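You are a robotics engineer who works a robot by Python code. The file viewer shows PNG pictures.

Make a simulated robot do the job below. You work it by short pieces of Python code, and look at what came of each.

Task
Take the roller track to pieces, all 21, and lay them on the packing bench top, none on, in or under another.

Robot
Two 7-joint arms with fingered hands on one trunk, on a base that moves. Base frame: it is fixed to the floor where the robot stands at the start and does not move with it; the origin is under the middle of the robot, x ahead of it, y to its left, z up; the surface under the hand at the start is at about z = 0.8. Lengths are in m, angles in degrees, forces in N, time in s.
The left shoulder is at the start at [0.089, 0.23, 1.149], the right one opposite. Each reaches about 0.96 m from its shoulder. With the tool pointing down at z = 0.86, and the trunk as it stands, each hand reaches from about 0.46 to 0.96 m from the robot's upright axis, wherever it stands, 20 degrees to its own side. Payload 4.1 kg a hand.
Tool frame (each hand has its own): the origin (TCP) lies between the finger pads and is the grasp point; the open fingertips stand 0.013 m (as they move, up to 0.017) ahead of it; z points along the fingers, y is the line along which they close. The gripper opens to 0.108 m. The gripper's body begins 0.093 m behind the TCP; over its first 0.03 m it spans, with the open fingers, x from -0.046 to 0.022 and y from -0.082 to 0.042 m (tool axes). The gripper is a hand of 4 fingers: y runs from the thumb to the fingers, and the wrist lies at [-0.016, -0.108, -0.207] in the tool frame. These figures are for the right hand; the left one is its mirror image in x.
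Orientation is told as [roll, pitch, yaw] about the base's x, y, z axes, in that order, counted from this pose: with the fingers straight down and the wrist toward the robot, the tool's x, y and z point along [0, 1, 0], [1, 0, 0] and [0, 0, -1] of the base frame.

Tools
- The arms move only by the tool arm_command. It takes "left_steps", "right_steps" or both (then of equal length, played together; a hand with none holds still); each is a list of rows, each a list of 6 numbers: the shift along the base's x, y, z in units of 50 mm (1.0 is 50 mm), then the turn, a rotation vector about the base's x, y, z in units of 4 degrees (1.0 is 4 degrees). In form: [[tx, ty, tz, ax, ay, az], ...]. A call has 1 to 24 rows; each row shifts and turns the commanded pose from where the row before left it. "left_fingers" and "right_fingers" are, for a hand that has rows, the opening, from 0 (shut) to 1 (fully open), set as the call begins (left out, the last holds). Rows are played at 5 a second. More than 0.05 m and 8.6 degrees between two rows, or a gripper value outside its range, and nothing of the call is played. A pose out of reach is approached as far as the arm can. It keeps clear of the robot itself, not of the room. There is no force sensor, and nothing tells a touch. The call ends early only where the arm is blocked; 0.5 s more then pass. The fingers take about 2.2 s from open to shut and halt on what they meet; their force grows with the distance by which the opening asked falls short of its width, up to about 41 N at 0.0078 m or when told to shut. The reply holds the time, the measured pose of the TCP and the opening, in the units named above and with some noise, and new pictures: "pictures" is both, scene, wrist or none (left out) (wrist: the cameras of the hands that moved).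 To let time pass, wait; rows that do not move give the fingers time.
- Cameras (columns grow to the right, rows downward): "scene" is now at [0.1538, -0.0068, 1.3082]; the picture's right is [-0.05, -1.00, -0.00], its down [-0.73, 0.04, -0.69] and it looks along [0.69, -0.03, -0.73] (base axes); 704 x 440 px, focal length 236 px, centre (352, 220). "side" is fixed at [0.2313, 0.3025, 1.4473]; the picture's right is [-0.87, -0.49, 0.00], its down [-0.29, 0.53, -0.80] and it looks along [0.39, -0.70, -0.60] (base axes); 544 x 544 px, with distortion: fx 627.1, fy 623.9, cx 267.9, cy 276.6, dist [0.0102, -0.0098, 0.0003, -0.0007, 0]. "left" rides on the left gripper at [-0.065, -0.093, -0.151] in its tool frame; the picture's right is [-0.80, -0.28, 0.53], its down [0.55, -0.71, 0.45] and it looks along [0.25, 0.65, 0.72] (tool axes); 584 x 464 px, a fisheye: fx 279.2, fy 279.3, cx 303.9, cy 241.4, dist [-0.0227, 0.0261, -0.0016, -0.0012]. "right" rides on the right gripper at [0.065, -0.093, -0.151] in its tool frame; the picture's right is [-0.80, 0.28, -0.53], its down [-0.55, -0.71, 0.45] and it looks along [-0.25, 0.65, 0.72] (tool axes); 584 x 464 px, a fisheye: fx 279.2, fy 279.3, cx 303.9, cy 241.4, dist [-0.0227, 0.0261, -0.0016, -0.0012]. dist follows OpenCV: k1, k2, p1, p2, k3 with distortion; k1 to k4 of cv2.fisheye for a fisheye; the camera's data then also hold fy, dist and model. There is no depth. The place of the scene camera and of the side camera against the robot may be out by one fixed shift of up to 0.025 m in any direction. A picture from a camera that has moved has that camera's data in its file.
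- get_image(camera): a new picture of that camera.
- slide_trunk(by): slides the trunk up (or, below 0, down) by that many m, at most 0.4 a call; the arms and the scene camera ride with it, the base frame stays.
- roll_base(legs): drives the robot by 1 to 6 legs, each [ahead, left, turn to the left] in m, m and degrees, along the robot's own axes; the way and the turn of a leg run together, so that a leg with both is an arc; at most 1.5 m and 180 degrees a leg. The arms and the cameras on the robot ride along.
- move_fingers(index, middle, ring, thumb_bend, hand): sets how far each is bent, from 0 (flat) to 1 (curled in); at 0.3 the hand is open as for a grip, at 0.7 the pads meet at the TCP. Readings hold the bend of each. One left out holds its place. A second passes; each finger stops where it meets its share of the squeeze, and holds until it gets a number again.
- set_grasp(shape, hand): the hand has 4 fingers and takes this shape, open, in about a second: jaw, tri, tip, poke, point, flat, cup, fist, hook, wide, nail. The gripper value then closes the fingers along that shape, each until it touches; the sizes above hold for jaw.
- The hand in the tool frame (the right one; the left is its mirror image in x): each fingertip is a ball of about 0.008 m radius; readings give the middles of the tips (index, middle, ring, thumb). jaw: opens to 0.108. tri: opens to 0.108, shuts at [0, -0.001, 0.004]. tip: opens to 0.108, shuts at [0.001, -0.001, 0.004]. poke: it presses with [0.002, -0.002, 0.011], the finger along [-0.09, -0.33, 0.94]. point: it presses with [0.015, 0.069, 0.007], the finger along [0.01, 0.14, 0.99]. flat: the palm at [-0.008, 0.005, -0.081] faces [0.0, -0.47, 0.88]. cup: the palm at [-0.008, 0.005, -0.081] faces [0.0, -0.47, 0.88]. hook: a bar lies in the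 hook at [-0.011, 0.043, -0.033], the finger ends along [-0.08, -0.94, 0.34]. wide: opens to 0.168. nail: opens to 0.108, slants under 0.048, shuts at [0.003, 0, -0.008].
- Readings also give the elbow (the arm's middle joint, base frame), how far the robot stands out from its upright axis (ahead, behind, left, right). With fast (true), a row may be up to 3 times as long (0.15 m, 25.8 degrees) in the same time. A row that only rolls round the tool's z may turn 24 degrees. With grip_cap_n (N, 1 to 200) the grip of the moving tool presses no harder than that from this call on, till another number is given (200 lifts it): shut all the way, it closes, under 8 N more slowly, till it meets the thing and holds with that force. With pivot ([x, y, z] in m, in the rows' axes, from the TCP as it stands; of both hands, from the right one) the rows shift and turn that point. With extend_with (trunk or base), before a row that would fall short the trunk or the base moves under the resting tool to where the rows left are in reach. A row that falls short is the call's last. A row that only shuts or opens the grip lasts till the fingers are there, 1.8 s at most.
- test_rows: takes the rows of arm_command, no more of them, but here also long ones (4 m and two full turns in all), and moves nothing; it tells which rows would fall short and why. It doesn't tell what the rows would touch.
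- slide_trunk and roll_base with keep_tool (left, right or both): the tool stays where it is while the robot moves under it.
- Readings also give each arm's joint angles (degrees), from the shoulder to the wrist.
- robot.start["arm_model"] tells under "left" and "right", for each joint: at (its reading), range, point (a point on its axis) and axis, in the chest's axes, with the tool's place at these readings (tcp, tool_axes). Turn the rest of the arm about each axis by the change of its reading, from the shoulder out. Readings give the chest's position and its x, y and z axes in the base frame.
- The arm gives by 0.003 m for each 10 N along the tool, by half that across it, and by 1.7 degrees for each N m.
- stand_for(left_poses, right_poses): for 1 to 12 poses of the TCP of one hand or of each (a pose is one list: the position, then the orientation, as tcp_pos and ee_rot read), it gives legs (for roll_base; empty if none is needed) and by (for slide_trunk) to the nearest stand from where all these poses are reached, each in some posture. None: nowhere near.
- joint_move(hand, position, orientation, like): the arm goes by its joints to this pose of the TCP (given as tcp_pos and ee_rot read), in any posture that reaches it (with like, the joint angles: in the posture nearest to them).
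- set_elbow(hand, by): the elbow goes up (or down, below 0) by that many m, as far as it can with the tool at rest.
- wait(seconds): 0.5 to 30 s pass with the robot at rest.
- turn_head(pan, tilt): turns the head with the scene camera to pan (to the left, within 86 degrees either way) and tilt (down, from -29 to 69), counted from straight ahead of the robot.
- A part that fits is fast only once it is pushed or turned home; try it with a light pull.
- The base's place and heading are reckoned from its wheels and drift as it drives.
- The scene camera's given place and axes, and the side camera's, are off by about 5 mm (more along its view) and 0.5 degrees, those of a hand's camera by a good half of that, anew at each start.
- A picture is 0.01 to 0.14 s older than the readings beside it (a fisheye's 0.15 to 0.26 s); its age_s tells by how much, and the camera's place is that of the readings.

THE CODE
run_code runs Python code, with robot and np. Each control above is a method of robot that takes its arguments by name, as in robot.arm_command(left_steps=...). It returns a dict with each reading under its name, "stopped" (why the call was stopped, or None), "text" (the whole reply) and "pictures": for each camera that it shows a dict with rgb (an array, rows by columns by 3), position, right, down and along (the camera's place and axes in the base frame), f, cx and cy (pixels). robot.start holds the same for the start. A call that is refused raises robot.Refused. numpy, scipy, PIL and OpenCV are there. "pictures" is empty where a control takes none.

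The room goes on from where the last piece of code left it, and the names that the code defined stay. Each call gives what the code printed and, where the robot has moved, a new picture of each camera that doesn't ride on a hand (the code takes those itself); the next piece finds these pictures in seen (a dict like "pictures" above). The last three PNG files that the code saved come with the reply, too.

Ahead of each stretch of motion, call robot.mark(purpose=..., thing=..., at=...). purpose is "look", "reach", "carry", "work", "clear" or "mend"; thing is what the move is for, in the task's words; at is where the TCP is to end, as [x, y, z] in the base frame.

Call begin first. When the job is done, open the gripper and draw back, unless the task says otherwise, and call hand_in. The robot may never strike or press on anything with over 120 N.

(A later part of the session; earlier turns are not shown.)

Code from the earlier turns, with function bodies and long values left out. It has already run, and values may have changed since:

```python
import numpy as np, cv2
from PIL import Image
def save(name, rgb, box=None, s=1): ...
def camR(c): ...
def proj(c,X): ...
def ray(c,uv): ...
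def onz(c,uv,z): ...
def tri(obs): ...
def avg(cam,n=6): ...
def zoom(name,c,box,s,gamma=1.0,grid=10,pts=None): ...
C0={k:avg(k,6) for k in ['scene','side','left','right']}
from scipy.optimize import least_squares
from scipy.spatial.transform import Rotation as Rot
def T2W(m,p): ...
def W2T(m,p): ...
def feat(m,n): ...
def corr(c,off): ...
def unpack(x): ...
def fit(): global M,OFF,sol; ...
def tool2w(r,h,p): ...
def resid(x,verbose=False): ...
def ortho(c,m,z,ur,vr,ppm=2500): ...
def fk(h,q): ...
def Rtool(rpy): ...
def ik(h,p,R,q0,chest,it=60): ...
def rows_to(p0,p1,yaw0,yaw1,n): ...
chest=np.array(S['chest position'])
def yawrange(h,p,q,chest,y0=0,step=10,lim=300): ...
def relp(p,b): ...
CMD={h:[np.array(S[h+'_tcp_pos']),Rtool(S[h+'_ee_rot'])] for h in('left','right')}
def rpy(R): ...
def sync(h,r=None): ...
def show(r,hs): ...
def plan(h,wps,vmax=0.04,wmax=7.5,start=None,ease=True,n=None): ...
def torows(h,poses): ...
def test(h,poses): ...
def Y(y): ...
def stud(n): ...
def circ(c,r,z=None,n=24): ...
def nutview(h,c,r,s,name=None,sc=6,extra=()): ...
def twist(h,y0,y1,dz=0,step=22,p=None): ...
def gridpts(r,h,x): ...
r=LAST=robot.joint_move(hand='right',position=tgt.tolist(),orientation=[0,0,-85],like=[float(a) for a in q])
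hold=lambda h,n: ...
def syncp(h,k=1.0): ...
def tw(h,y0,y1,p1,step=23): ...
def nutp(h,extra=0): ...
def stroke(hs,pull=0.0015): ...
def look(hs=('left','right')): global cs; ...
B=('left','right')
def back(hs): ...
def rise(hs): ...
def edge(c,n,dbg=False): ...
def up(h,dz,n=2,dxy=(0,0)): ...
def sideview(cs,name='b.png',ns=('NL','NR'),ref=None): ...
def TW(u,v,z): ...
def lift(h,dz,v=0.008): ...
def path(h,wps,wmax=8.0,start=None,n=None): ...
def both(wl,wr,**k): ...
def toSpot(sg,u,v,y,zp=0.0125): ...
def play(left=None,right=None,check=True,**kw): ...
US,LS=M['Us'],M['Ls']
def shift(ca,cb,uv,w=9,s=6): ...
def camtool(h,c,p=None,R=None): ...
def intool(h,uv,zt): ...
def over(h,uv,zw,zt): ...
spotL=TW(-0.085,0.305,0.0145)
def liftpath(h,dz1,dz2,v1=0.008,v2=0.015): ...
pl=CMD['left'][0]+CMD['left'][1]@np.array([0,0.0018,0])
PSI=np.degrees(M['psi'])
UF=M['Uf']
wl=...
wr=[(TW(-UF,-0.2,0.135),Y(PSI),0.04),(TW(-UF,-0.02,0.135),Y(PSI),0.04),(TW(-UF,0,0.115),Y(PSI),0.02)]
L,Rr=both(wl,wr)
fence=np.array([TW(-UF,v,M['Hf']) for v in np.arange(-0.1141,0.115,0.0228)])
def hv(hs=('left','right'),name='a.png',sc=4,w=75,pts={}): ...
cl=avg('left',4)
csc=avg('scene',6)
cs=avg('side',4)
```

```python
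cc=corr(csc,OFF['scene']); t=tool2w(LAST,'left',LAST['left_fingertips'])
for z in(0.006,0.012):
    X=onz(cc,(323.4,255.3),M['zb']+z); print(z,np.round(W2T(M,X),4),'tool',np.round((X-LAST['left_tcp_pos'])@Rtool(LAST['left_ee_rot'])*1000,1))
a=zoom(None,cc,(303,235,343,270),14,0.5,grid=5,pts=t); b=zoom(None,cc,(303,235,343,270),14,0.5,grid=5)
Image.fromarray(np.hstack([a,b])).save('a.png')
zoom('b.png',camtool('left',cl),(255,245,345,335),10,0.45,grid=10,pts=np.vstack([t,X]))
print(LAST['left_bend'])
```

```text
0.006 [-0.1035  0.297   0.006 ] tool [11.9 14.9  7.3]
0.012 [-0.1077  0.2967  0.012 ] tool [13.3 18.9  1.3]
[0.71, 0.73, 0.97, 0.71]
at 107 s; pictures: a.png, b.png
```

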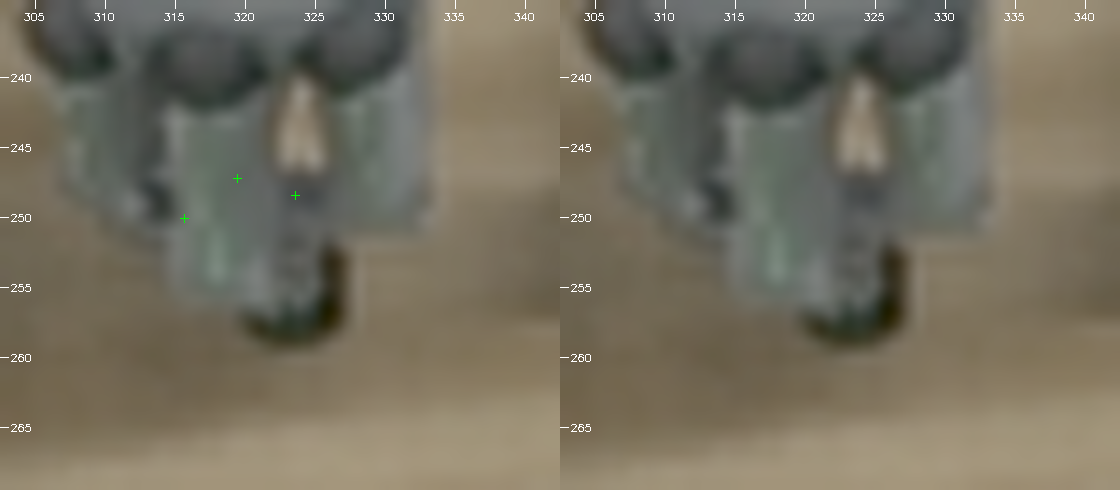

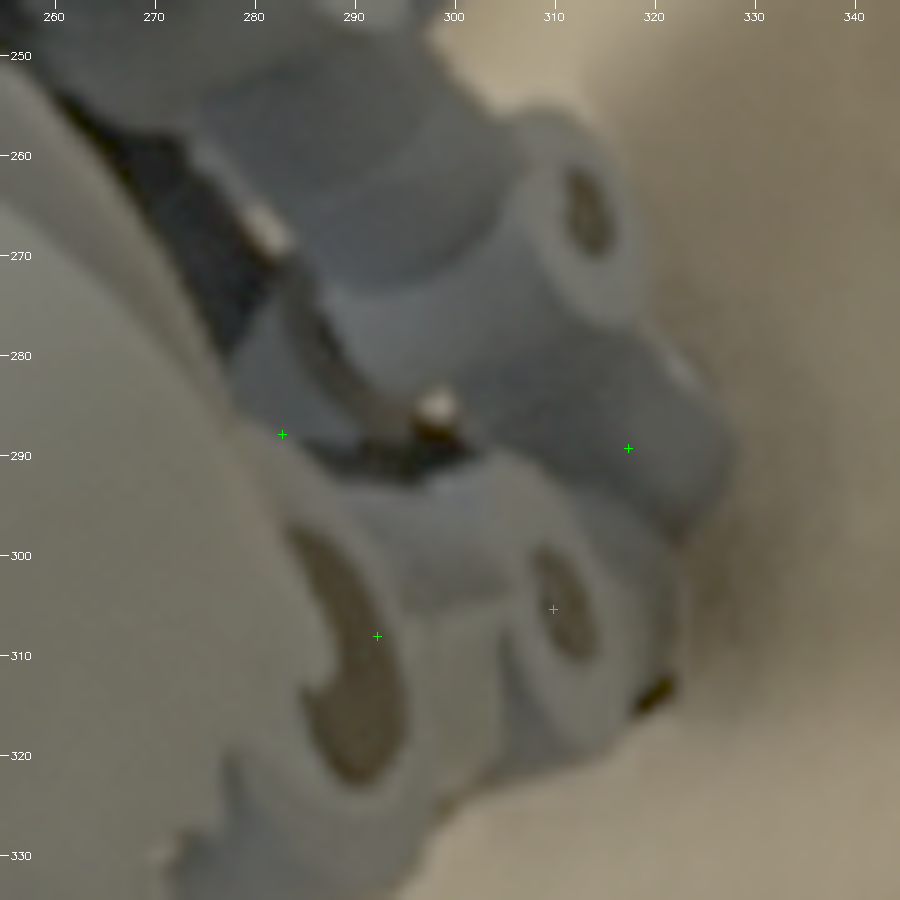

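```python
syncp('right',0.5)
pL=CMD['left'][0]; du=TW(1,0,0)-TW(0,0,0)
robot.mark(purpose='reach',thing='near side guide',at=TW(-UF,0,0.079).tolist())
wl=[(pL+0.004*du+[0,0,0.012],Y(170),0.008),(pL+0.02*du+[0,0,0.07],Y(170),0.025)]
wr=[(TW(-UF,0,0.079),Y(PSI),0.012)]
L,Rr=both(wl,wr)
r=play(left=L,right=Rr)
hv(sc=4,w=75)
```

```text
left t 108.9 pos [0.5299, 0.0479, 0.8862] rot [0.0, -0.1, 170.0] w 0.0 err mm [-1.  -1.3 -2.6] stopped None
   tips [[-0.01, 0.0041, 0.0034], [0.0103, 0.0, 0.0014], [0.0266, -0.0047, -0.0721], [-0.0018, -0.0045, 0.0016]] q [94.9, 32.4, -100.7, 73.4, -47.7, 95.6, 40.9]
right t 108.9 pos [0.5384, -0.2581, 0.8862] rot [0.0, 0.3, 5.4] w 0.0291 err mm [ 0.3 -1.7  0.4] stopped None
   tips [[0.0096, 0.0223, 0.0039], [-0.0085, 0.0215, 0.0042], [-0.0267, -0.0074, -0.0592], [-0.0011, -0.0233, 0.0027]] q [81.2, 83.6, -99.9, 141.3, 36.4, -58.2, 90.3]
at 109 s; pictures: scene, side, a.png
```

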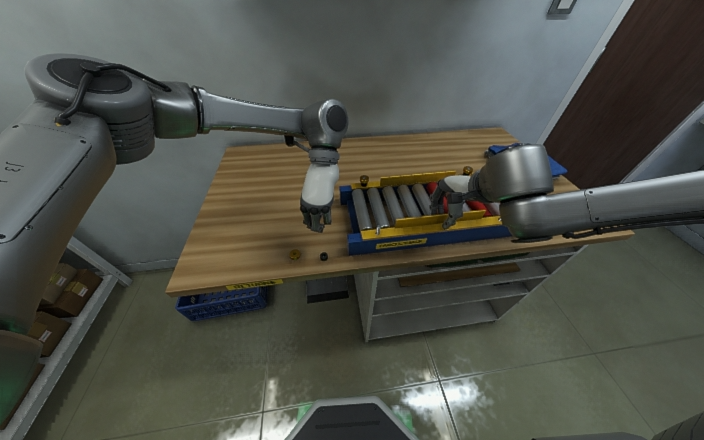

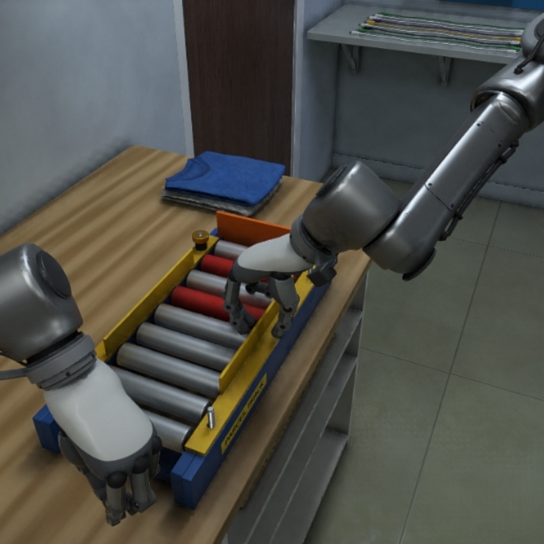

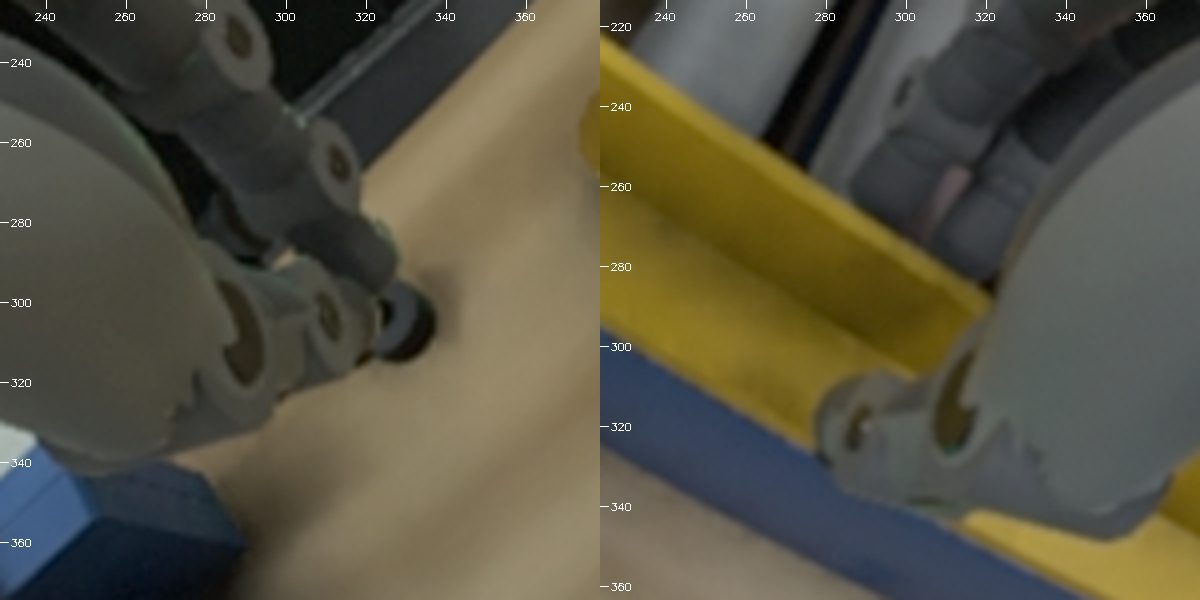

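```python
r=play(right=hold('right',1),rf=0,grip_cap_n=30)
robot.mark(purpose='carry',thing='near side guide',at=TW(0.27,0.10,0.025).tolist())
r=play(right=lift('right',0.014,0.007))
hv(('right',),sc=3,w=170)
cs=avg('side',3); zoom('b.png',cs,(150,220,350,480),4,0.7,grid=20)
```

```text
right t 110.6 pos [0.5388, -0.2576, 0.8852] rot [0.0, 0.2, 5.4] w 0.0007 err mm [ 0.7 -1.2 -0.6] stopped None
   tips [[0.009, 0.0073, 0.0039], [-0.0093, 0.0073, 0.0046], [-0.0271, -0.0069, -0.0607], [0.0012, -0.0069, 0.003]] q [81.1, 83.5, -100.0, 141.3, 36.2, -58.2, 90.3]
right t 111.9 pos [0.5383, -0.2575, 0.9] rot [0.2, 0.2, 5.6] w 0.0 err mm [ 0.2 -1.1  0.2] stopped None
   tips [[0.0024, 0.0057, 0.003], [-0.0106, 0.0053, 0.0047], [-0.0271, -0.0048, -0.071], [0.0007, -0.0089, 0.0034]] q [82.7, 84.4, -99.1, 142.0, 38.8, -58.5, 89.1]
at 112 s; pictures: scene, side, a.png, b.png
```

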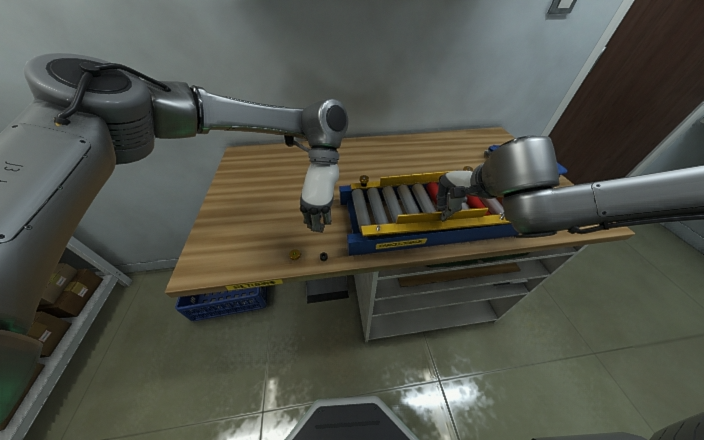

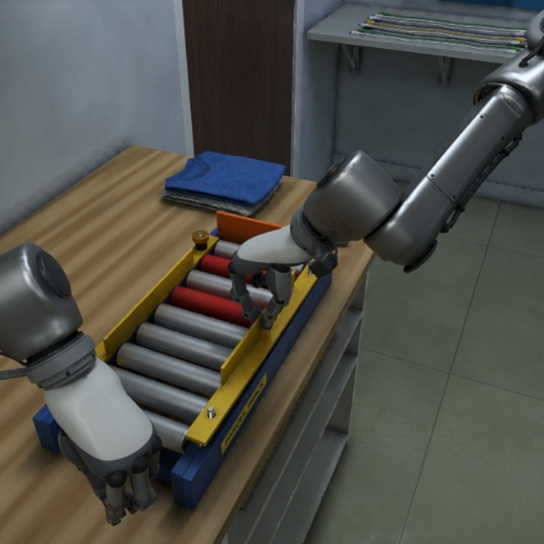

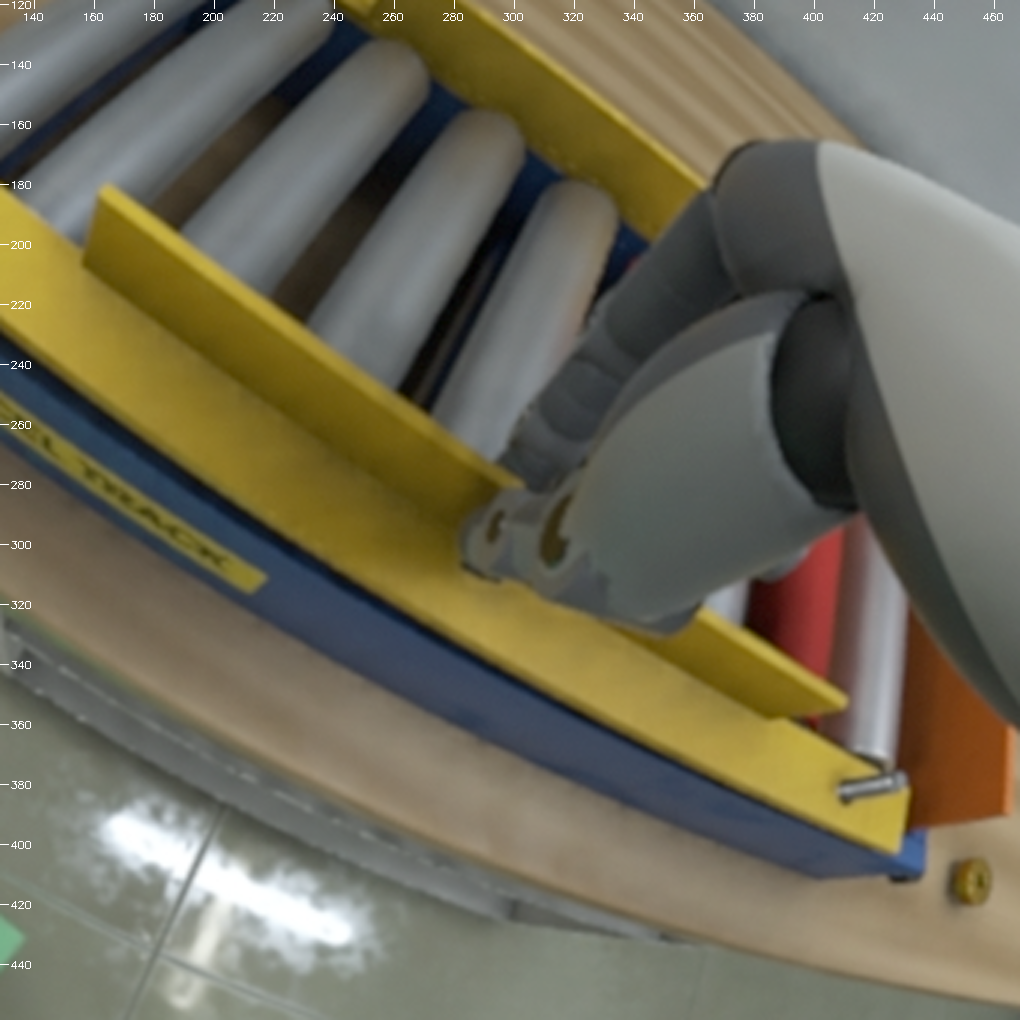

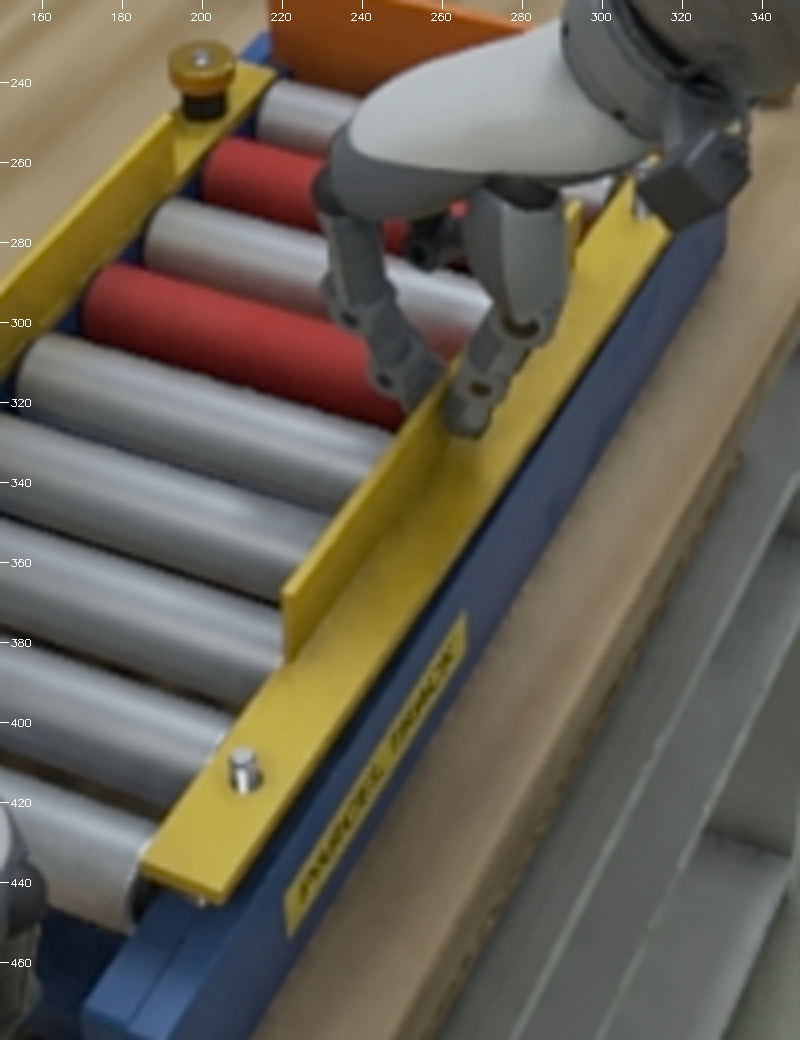

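```python
def onplane_tool(h,uv,axis,val):
    c=camtool(h,C0[h],np.zeros(3),np.eye(3)); d=ray(c,uv); return c['position']+d*(val-c['position'][axis])/d[axis]
for uv in[(164.5,181.5),(410,353)]: print(np.round(onplane_tool('right',uv,1,-0.001)*1000,1))
cc=corr(cs,OFF['side'])
def zfit(cc,uv,u,v):
    zz=np.arange(0.04,0.16,0.0005); p=proj(cc,np.array([TW(u,v,z) for z in zz])); i=np.argmin(np.linalg.norm(p-uv,axis=1)); return round(zz[i],4),np.round(p[i]-uv,1)
print(zfit(cc,(222,368),-UF,M['Lf']),zfit(cc,(293,270),-UF,-M['Lf']),zfit(cc,(204.5,443),-M['Wo'],M['Lg']),M['Hf'])
print(test('right',path('right',[(TW(-UF,0,0.122),Y(PSI),0.008),(TW(-UF+0.03,0,0.14),Y(PSI),0.02),(TW(0.2,0.08,0.14),Y(PSI),0.035),(TW(0.27,0.1,0.09),Y(PSI),0.03),(TW(0.27,0.1,0.025),Y(PSI),0.015)])))
```

```text
[113.4  -1.  -17.6]
[-120.3   -1.    -2.9]
(np.float64(0.1065), array([-1.7, -0. ])) (np.float64(0.0985), array([-0.5,  0.1])) (np.float64(0.078), array([0.2, 0.1])) 0.09070372648497999
every row is in reach
at 112 s; pictures: scene, side
```

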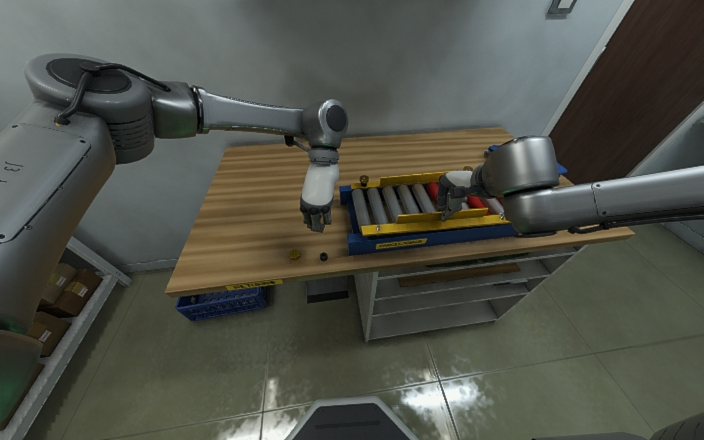

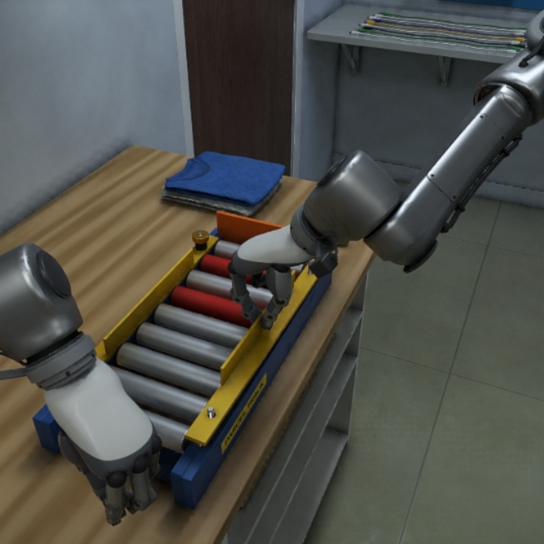

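```python
uhat=TW(1,0,0)-TW(0,0,0); vhat=TW(0,1,0)-TW(0,0,0)
def RU(a): return Rot.from_rotvec(np.radians(a)*uhat).as_matrix()
def RV(a): return Rot.from_rotvec(np.radians(a)*vhat).as_matrix()
p=CMD['right'][0]
r=play(right=path('right',[(p+[0,0,0.012],RU(-2.5)@Y(PSI),0.007),(p+[0,0,0.03],RU(-2.5)@Y(PSI),0.008)]))
hv(('right',),sc=3,w=170)
cs=avg('side',3); zoom('b.png',cs,(150,220,350,480),4,0.7,grid=20)
```

```text
right t 113.4 pos [0.5387, -0.2568, 0.9286] rot [-2.1, 0.3, 5.5] w 0.0 err mm [ 0.6 -0.4 -1.2] stopped None
   tips [[0.0015, 0.0075, 0.0039], [-0.0097, 0.0046, 0.0039], [-0.0271, -0.0048, -0.071], [0.0011, -0.0071, 0.0021]] q [87.4, 84.6, -98.8, 143.2, 44.0, -61.8, 87.1]
at 113 s; pictures: scene, side, a.png, b.png
```

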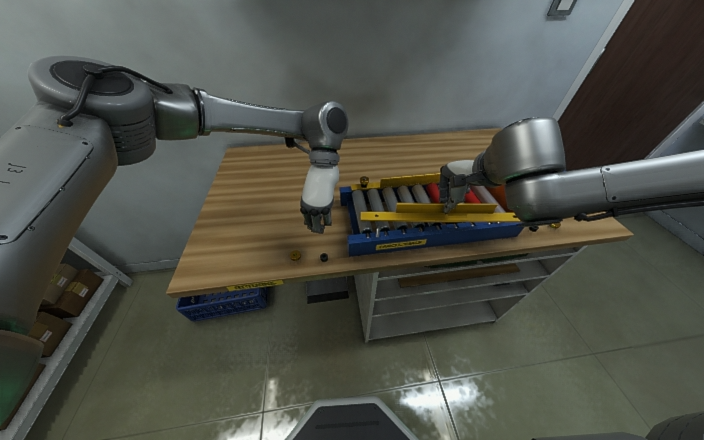

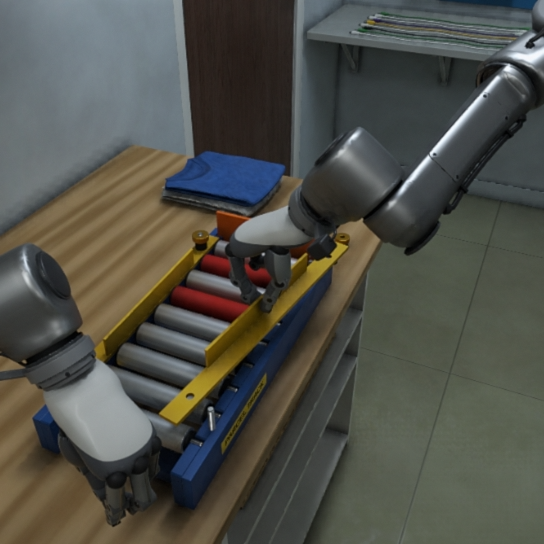

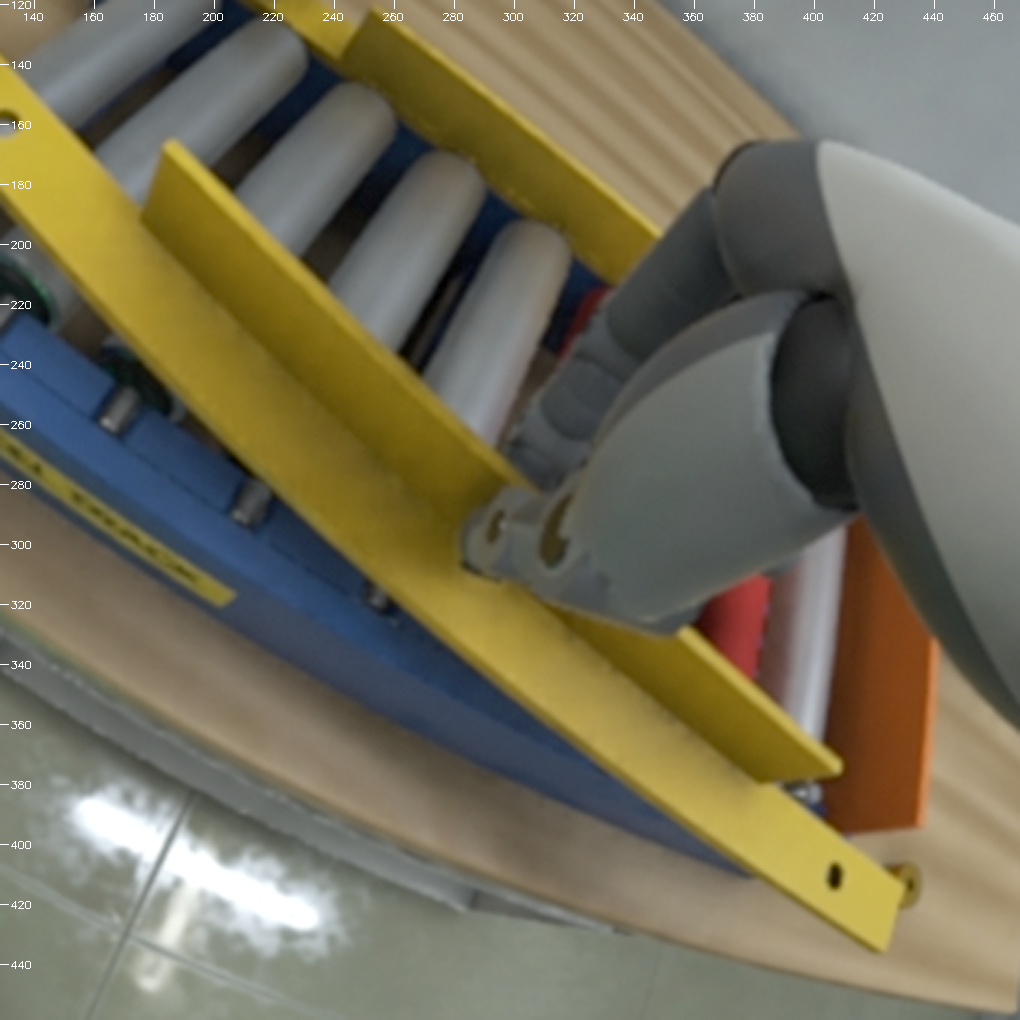

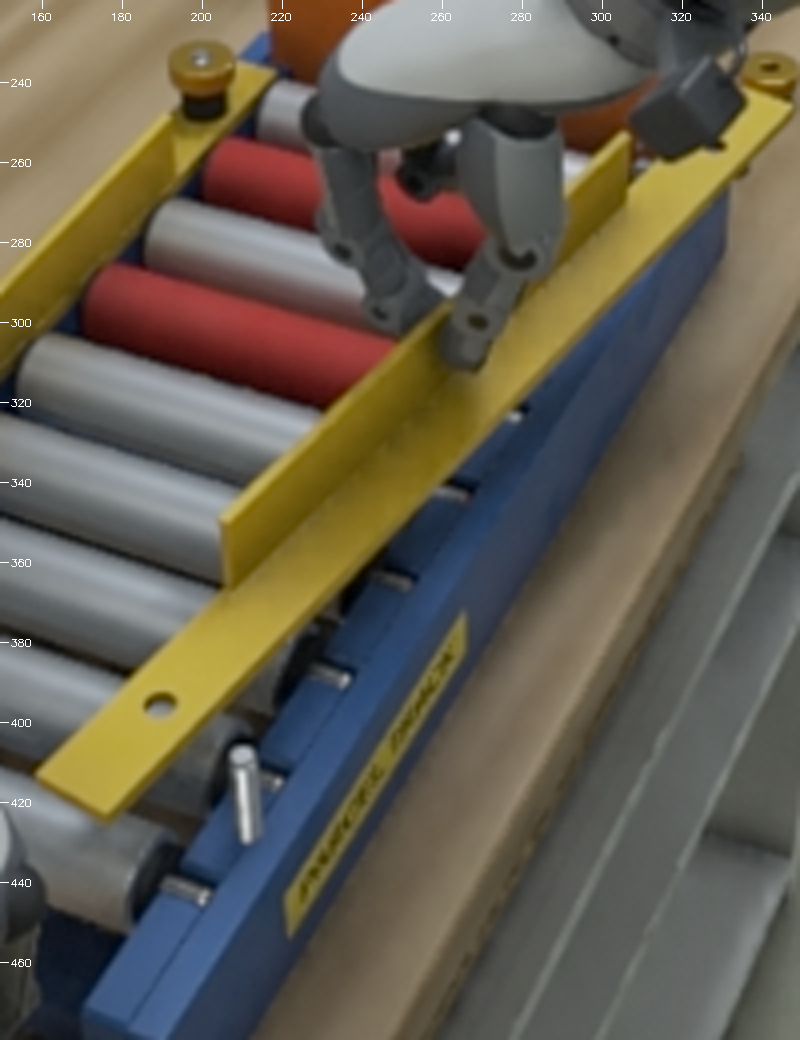

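```python
cc=corr(cs,OFF['side']); ch=camtool('right',C0['right'])
A,e1=tri([(cc,np.array((206,349))),(ch,np.array((186.5,167)))]); Bp,e2=tri([(cc,np.array((306,253))),(ch,np.array((408,373.5)))])
print(W2T(M,A),e1,W2T(M,Bp),e2); d=W2T(M,A)-W2T(M,Bp); print('len',np.linalg.norm(d),'yaw',np.degrees(np.arctan2(-d[0],d[1])),'tilt',np.degrees(np.arctan2(d[2],d[1])))
X,e=tri([(cc,np.array((342.5+4.5,245.5))),(ch,np.array((423,434.5)))]); print('outer right corner',W2T(M,X),e)
X,e=tri([(cc,np.array((189.5,395.3))),(ch,np.array((131,159)))]); print('left hole',W2T(M,X),e)
print(W2T(M,LAST['right_tcp_pos']))
```

```text
[-0.06458304  0.11178158  0.12982032] [array([-1.1, -1.4]), array([-2.3,  2.2])] [-0.09316925 -0.14664141  0.11030898] [array([0.1, 0.3]), array([ 0.4, -0.2])]
len 0.2607303330598678 yaw -6.312275611148509 tilt 4.317728838057384
outer right corner [-0.15378017 -0.14932416  0.1373828 ] [array([0.1, 1. ]), array([ 1.6, -0.3])]
left hole [-0.0662017   0.15952171  0.09895711] [array([-1.7, -1.6]), array([-2.3,  2.6])]
[-0.08444703 -0.00046743  0.12176838]
at 113 s; pictures: none, as the robot has not moved
```

```python
def fitpose(obs,x0):
    def res(x):
        R=Rot.from_rotvec(x[3:]).as_matrix(); return np.concatenate([proj(c,T2W(M,x[:3]+R@np.array(p)))[0]-uv for c,p,uv in obs])
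    s=least_squares(res,x0,x_scale=0.01,loss='soft_l1'); return s.x,np.round(s.fun,1)
hf=M['Hf']-M['H']; tg=M['tg']; uo=-(M['Wo']-UF); ui=-(M['Wi']-UF); uh=-(M['Us']-UF)
obs=[(cc,(0,M['Lf'],hf),(206,349)),(ch,(0,M['Lf'],hf),(186.5,167)),(cc,(0,-M['Lf'],hf),(306,253)),(ch,(0,-M['Lf'],hf),(408,373.5)),(cc,(uh,LS,tg),(189.5,395.3)),(ch,(uh,LS,tg),(131,159)),(ch,(uh,-LS,tg),(407,410.5)),
(cc,(uo,-M['Lg'],tg),(347.5,245.5)),(ch,(uo,-M['Lg'],tg),(423,434.5)),(ch,(ui,-M['Lg'],tg),(430.5,411)),(cc,(uo,M['Lg'],tg),(175.5,421.5)),(cc,(ui,M['Lg'],tg),(158.5,412.5))]
x,f=fitpose(obs,np.array([-UF,0,0.097,0,0,-0.15])); print(np.round(x[:3],4),np.round(np.degrees(x[3:]),1),f)
```

```text
[-0.0873 -0.0006  0.0972] [ -1.6   1.9 -10.8] [-1.3 -1.2 -2.9  1.6  1.2 -0.1  0.2 -1.  -0.6 -1.4 -3.   4.  -0.1 -1.7
  3.   0.7  1.4 -0.5 -0.8  0.9 -0.6 -0.4 -0.9 -1.1]
at 113 s; pictures: none, as the robot has not moved
```

```python
for b in [(0.06,-0.16,0),(0.08,-0.22,0),(0.10,-0.22,5),(0.11,-0.26,5)]:
  for dz in [0,0.06]:
    out=[]
    for h,n,s in [('left','FL',[97,44,-95,89,-113,59,-103]),('right','FR',[65,67,-70,114,49,-66,71])]:
        p=relp(stud(n),b); q,e=ik(h,p,Y(0),s,chest+[0,0,dz],100)
        out.append((n,np.round(q).astype(int).tolist(),yawrange(h,p,q,chest+[0,0,dz],step=10)))
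    print(b,dz,out)
```

```text
(0.06, -0.16, 0) 0 [('FL', [97, 48, -94, 99, -116, 62, -98], [-40, 300]), ('FR', [66, 66, -71, 117, 48, -68, 74], [-120, 210])]
(0.06, -0.16, 0) 0.06 [('FL', [92, 45, -96, 98, -122, 60, -94], [-40, 300]), ('FR', [59, 62, -70, 114, 41, -66, 75], [-110, 210])]
(0.08, -0.22, 0) 0 [('FL', [93, 58, -92, 106, -118, 62, -101], [-40, 300]), ('FR', [71, 61, -76, 120, 46, -73, 83], [-110, 220])]
(0.08, -0.22, 0) 0.06 [('FL', [88, 55, -93, 105, -125, 61, -97], [-40, 300]), ('FR', [62, 57, -74, 118, 38, -72, 82], [-100, 220])]
(0.1, -0.22, 5) 0 [('FL', [97, 51, -94, 106, -118, 65, -94], [-40, 300]), ('FR', [64, 70, -72, 128, 45, -72, 81], [-90, 230])]
(0.1, -0.22, 5) 0.06 [('FL', [92, 47, -95, 105, -125, 63, -90], [-40, 300]), ('FR', [56, 66, -71, 125, 36, -70, 81], [-90, 230])]
(0.11, -0.26, 5) 0 [('FL', [94, 57, -92, 109, -119, 64, -97], [-40, 300]), ('FR', [68, 66, -75, 129, 44, -75, 86], [-90, 230])]
(0.11, -0.26, 5) 0.06 [('FL', [88, 54, -93, 108, -126, 63, -93], [-40, 300]), ('FR', [59, 62, -74, 126, 35, -75, 85], [-80, 230])]
at 113 s; pictures: none, as the robot has not moved
```

```python
syncp('left',0.5); syncp('right',0.5)
Rg=RU(-0.9)@Y(PSI+10.8)
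wr=[(TW(-UF+0.012,0,0.14),RU(-1.5)@Y(PSI+4),0.02),(TW(0.13,0.015,0.145),Rg,0.03),(TW(0.245,0.09,0.11),Rg,0.03),(TW(0.27,0.10,0.055),Rg,0.025),(TW(0.27,0.10,0.0245),Rg,0.009)]
wl=[(TW(-0.04,0.37,0.14),Y(130),0.04),(TW(-0.01,0.39,0.14),Y(60),0.04),(TW(0.02,0.39,0.14),Y(10),0.04)]
L,Rr=both(wl,wr); print(len(L))
r=play(left=L,right=Rr,lf=0.35)
hv(('right',),sc=3,w=170)
cs=avg('side',3); zoom('b.png',cs,(0,180,250,480),4,0.7,grid=20)
```

```text
22
left t 119.0 pos [0.608, 0.1427, 0.9455] rot [0.1, 0.0, 10.1] w 0.0367 err mm [ 0.   1.3 -1.3] stopped None
   tips [[-0.0102, 0.026, 0.0053], [0.0091, 0.0271, 0.0043], [0.0277, -0.0083, -0.0603], [0.0019, -0.0271, 0.0025]] q [109.7, 57.3, -103.8, 109.8, -109.8, 64.4, -87.6]
right t 119.0 pos [0.8833, -0.1245, 0.8327] rot [-0.8, 0.4, 16.2] w 0.0 err mm [0.5 0.7 1.4] stopped None
   tips [[0.0079, 0.0061, 0.0037], [-0.0059, 0.0055, 0.0049], [-0.0271, -0.0048, -0.071], [0.0008, -0.0083, 0.0031]] q [85.0, 30.5, -94.8, 54.9, 80.5, -38.8, 35.8]
at 119 s; pictures: scene, side, a.png, b.png
```

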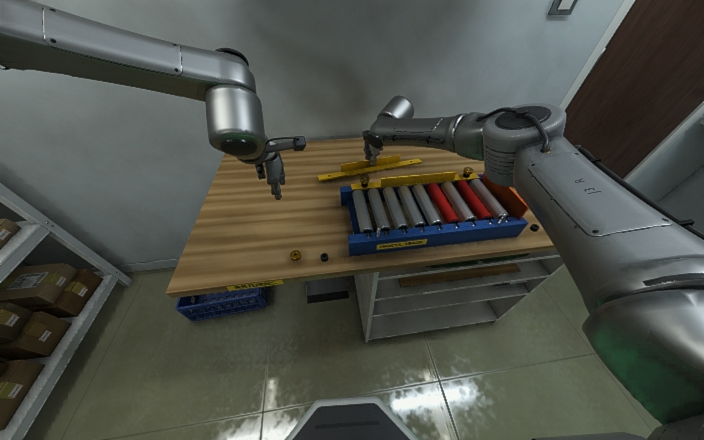

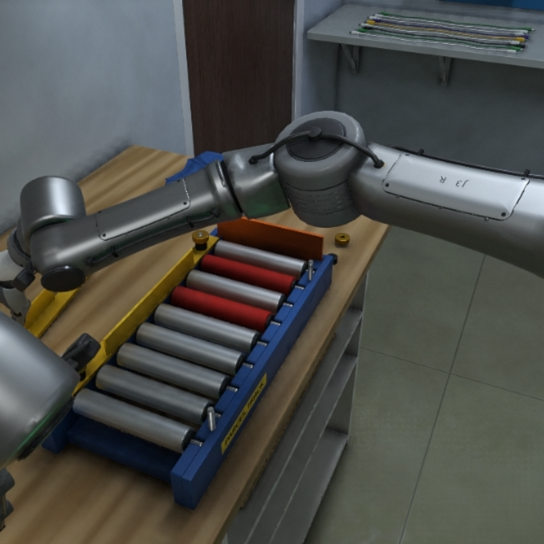

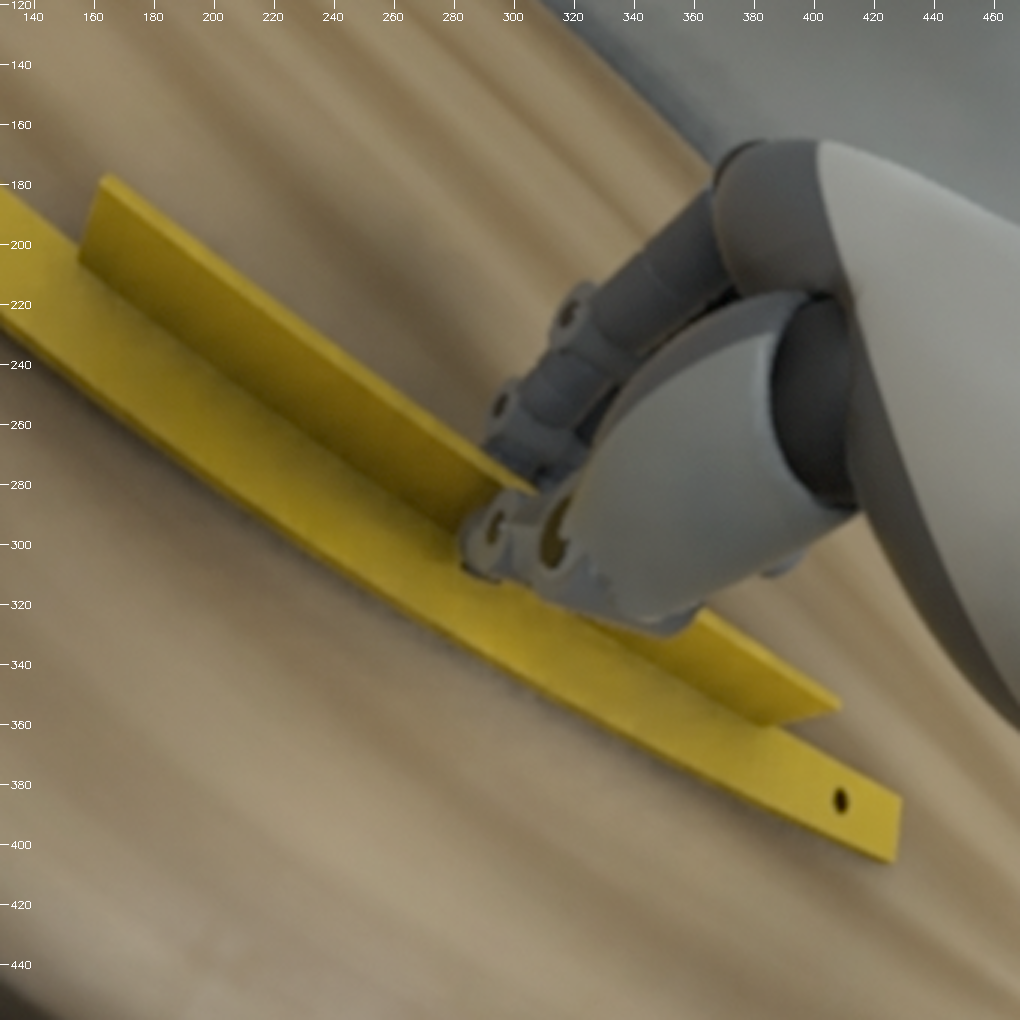

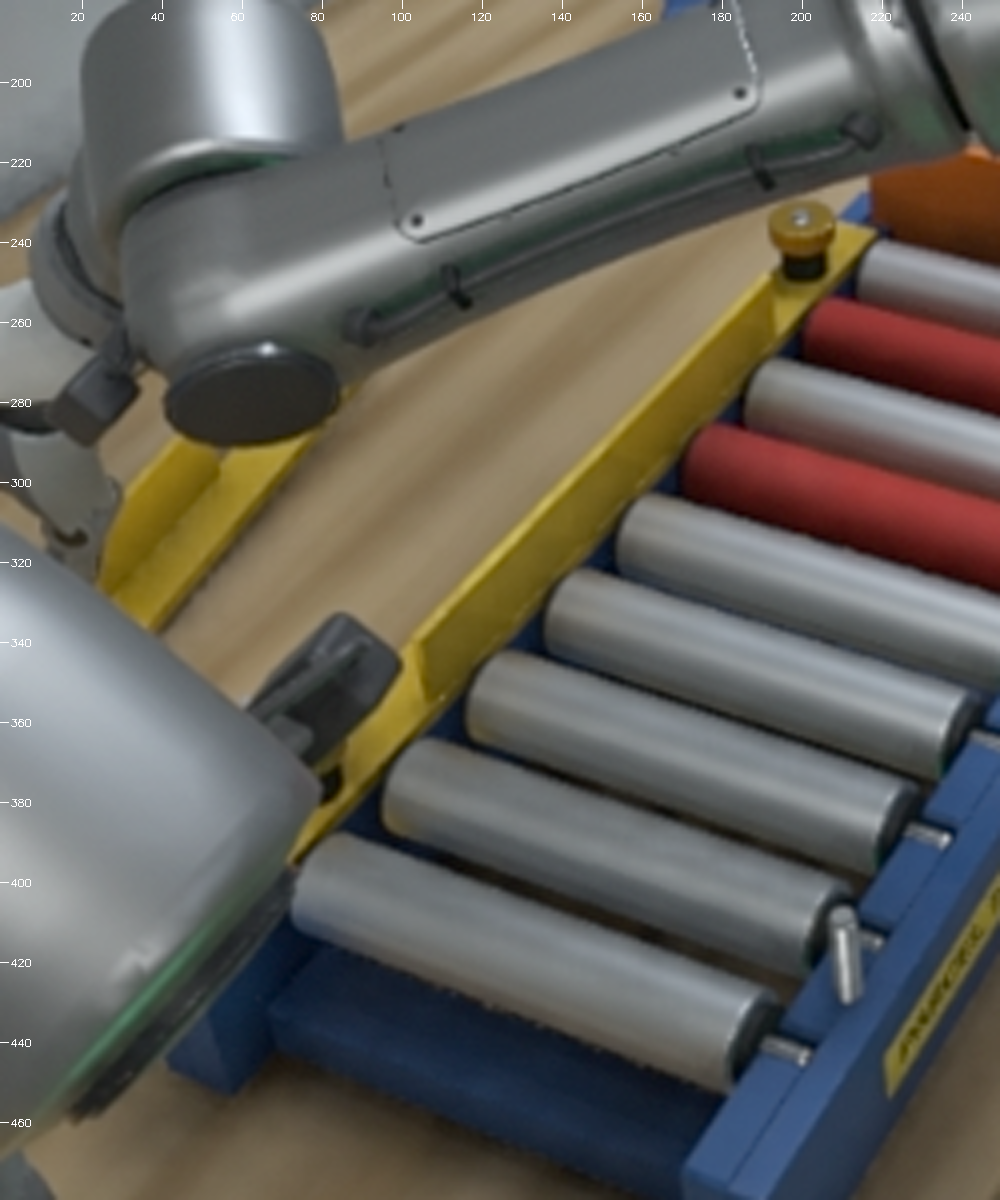

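```python
r=play(right=path('right',[(TW(0.275,0.10,0.0245),RU(-0.3)@Y(PSI-1),0.01)],wmax=5))
hv(('right',),sc=3,w=170,name='b.png')
robot.mark(purpose='clear',thing='near side guide',at=TW(0.035,0.066,0.14).tolist())
wr=[(TW(0.275,0.10,0.06),Y(PSI),0.02),(TW(0.24,0.095,0.13),Y(-10),0.04),(TW(0.035,0.066,0.145),Y(-70),0.04)]
wl=[(TW(0.035,0.387,0.145),Y(-35),0.04)]
L,Rr=both(wl,wr)
r=play(left=hold('left',1)+L,right=hold('right',1)+Rr,rf=0.35)
csc=avg('scene',4)
Image.fromarray(ortho(corr(csc,OFF['scene']),M,0,(-.25,.6),(-.7,.8),800)).save('a.png')
```

```text
right t 121.0 pos [0.8859, -0.1232, 0.8316] rot [-0.2, 0.4, 4.4] w 0.0 err mm [-1.9  1.5  0.3] stopped None
   tips [[0.0079, 0.0061, 0.0037], [-0.0087, 0.0063, 0.005], [-0.0271, -0.0048, -0.071], [0.0008, -0.0083, 0.0031]] q [86.3, 29.1, -99.0, 55.3, 74.0, -41.6, 54.4]
left t 126.2 pos [0.624, 0.1411, 0.9528] rot [-0.2, 0.1, -35.4] w 0.0367 err mm [0.8 1.3 1. ] stopped None
   tips [[-0.0102, 0.026, 0.0053], [0.0091, 0.0271, 0.0043], [0.0277, -0.0083, -0.0603], [0.0019, -0.0271, 0.0025]] q [101.4, 66.2, -101.6, 101.6, -86.5, 36.9, -157.2]
right t 126.2 pos [0.649, -0.1816, 0.9495] rot [0.3, 0.2, -69.8] w 0.0373 err mm [-2.8 -1.6 -2.3] stopped None
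   tips [[0.0097, 0.0265, 0.0046], [-0.0088, 0.0262, 0.0033], [-0.0275, -0.0072, -0.0599], [-0.0024, -0.027, 0.0027]] q [103.2, 48.0, -99.7, 109.9, 83.6, -98.0, 149.3]
at 126 s; pictures: scene, side, b.png, a.png
```

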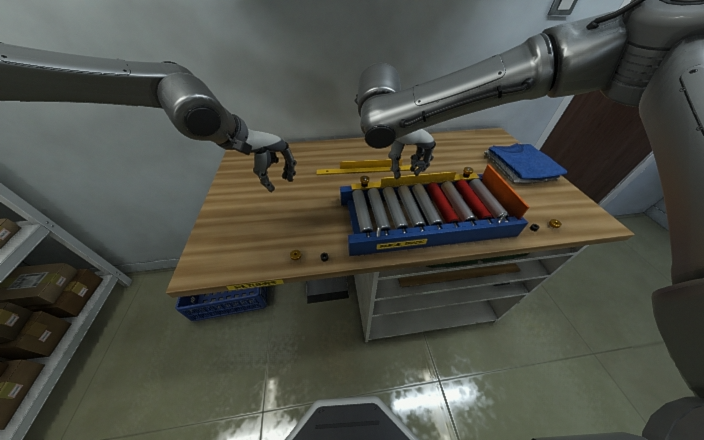

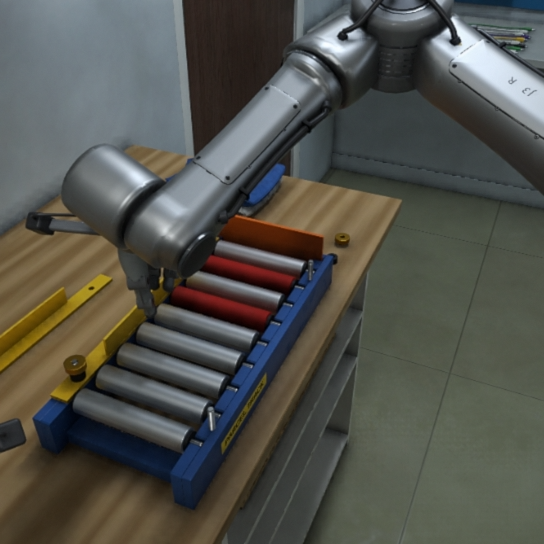

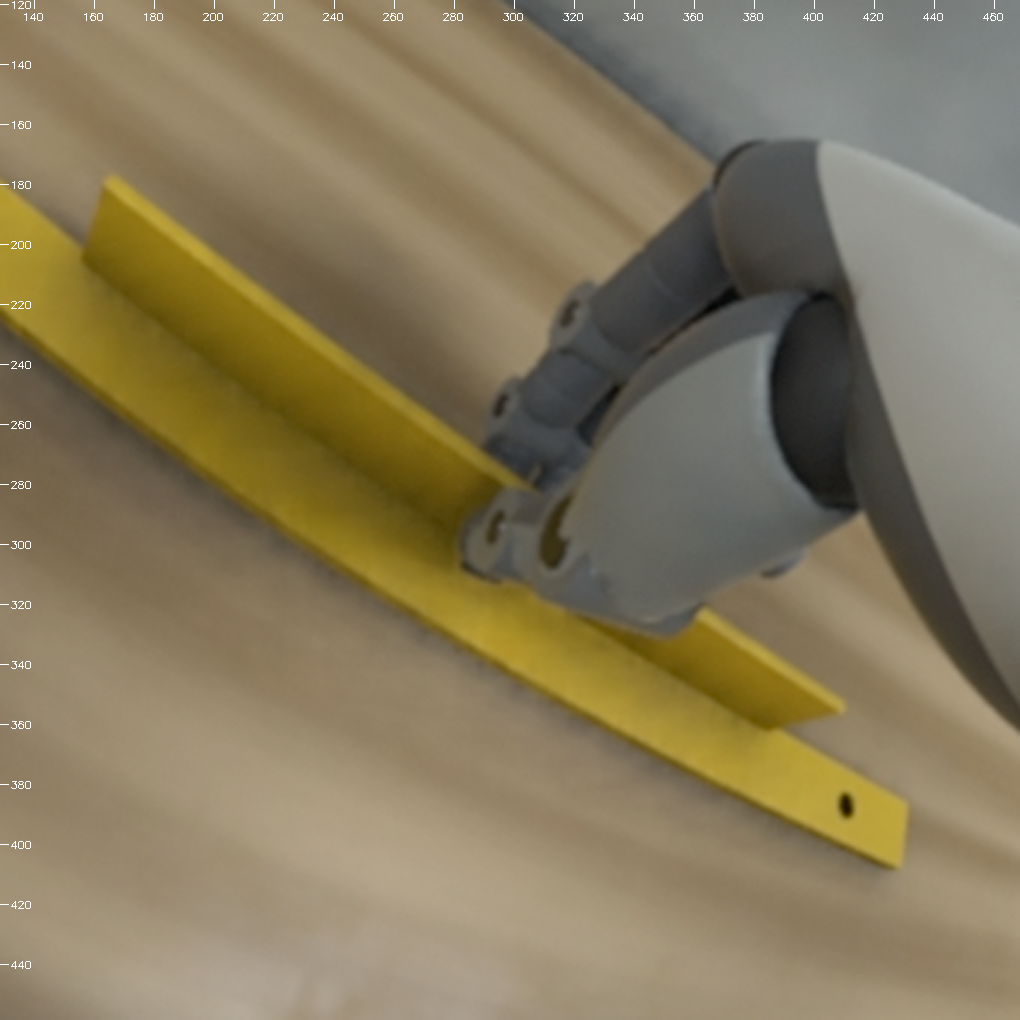

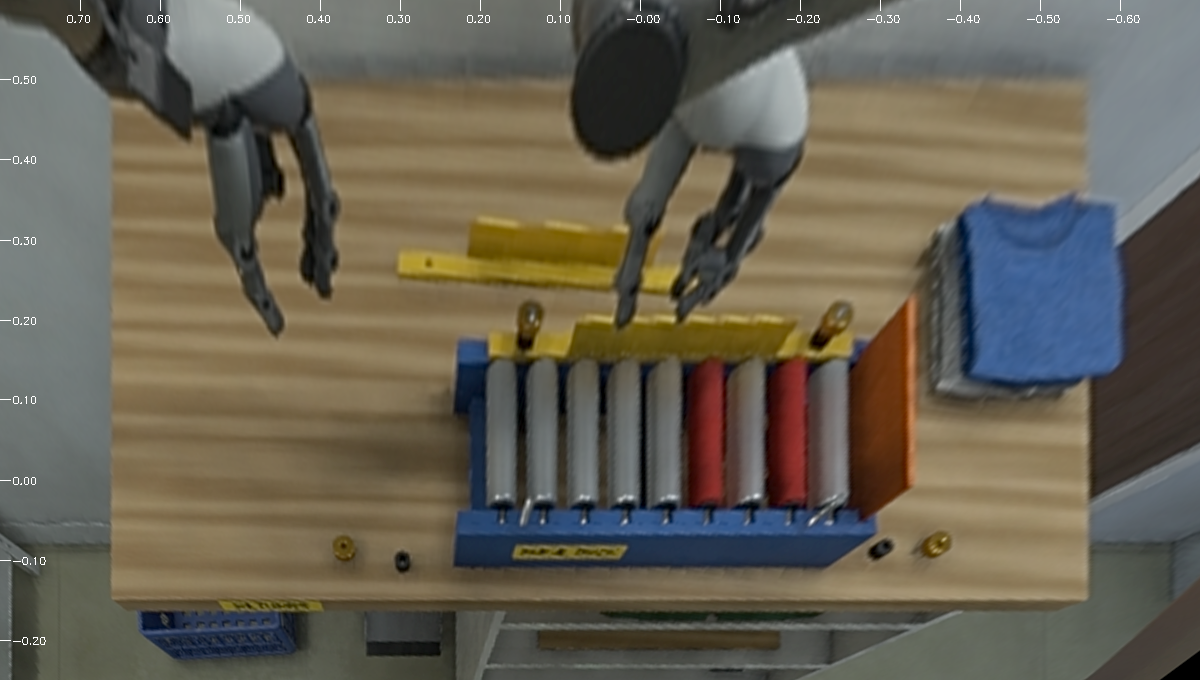

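```python
robot.mark(purpose='reach',thing='far thumb nuts',at=TW(US,LS,0.145).tolist())
r=LAST=robot.roll_base(legs=[[0.08,-0.22,0]])
print(r['stopped'],r['robot x, y, heading'],r['chest position'],r['stands out'])
sync('left'); sync('right'); show(r,B); print(r['left_ee_rot'],r['right_ee_rot'])
csc=avg('scene',6); cs=avg('side',4); cl=avg('left',4); cr=avg('right',4)
print(csc['position'],cs['position'])
keys=['rFLot','rFLit','rFLib','rNLit','rNLot','rNLob','rNRot','rNRob','eFR','eNR','fFL','fFR','sFL','sFR','sNL','sNR','gFLo','gFLi','gFRi','gFRo']
KP=np.array([T2W(M,feat(M,n)) for n in keys])
zoom('a.png',corr(csc,OFF['scene']),(220,150,480,310),4.6,0.7,grid=20,pts=KP)
Image.fromarray(np.hstack([zoom(None,camtool('left',cl),(280,200,480,464),3,0.7,grid=20,pts=KP),zoom(None,camtool('right',cr),(150,180,350,444),3,0.7,grid=20,pts=KP)])).save('b.png')
```

```text
None [0.0786, -0.2173, 0.4] [0.0828, -0.2153, 1.1184] [0.688, 0.289, 0.561, 0.445]
left t 128.1 pos [0.7014, -0.0728, 0.9514] rot [0.0, -0.1, -35.0] w 0.0367 err mm [0. 0. 0.] stopped None
   tips [[-0.0102, 0.026, 0.0053], [0.0091, 0.0271, 0.0043], [0.0277, -0.0083, -0.0603], [0.0019, -0.0271, 0.0025]] q [101.4, 66.3, -101.6, 101.6, -86.5, 36.9, -157.1]
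right t 128.1 pos [0.7263, -0.3926, 0.9521] rot [0.4, 0.1, -69.5] w 0.0373 err mm [0. 0. 0.] stopped None
   tips [[0.0097, 0.0265, 0.0046], [-0.0088, 0.0262, 0.0033], [-0.0275, -0.0072, -0.0599], [-0.0024, -0.027, 0.0027]] q [103.3, 48.0, -99.6, 110.0, 83.7, -98.1, 149.4]
[0.0, -0.1, -35.0] [0.4, 0.1, -69.5]
[ 0.2328 -0.2186  1.3079] [0.2313 0.3025 1.4473]
at 128 s; pictures: scene, side, a.png, b.png
```

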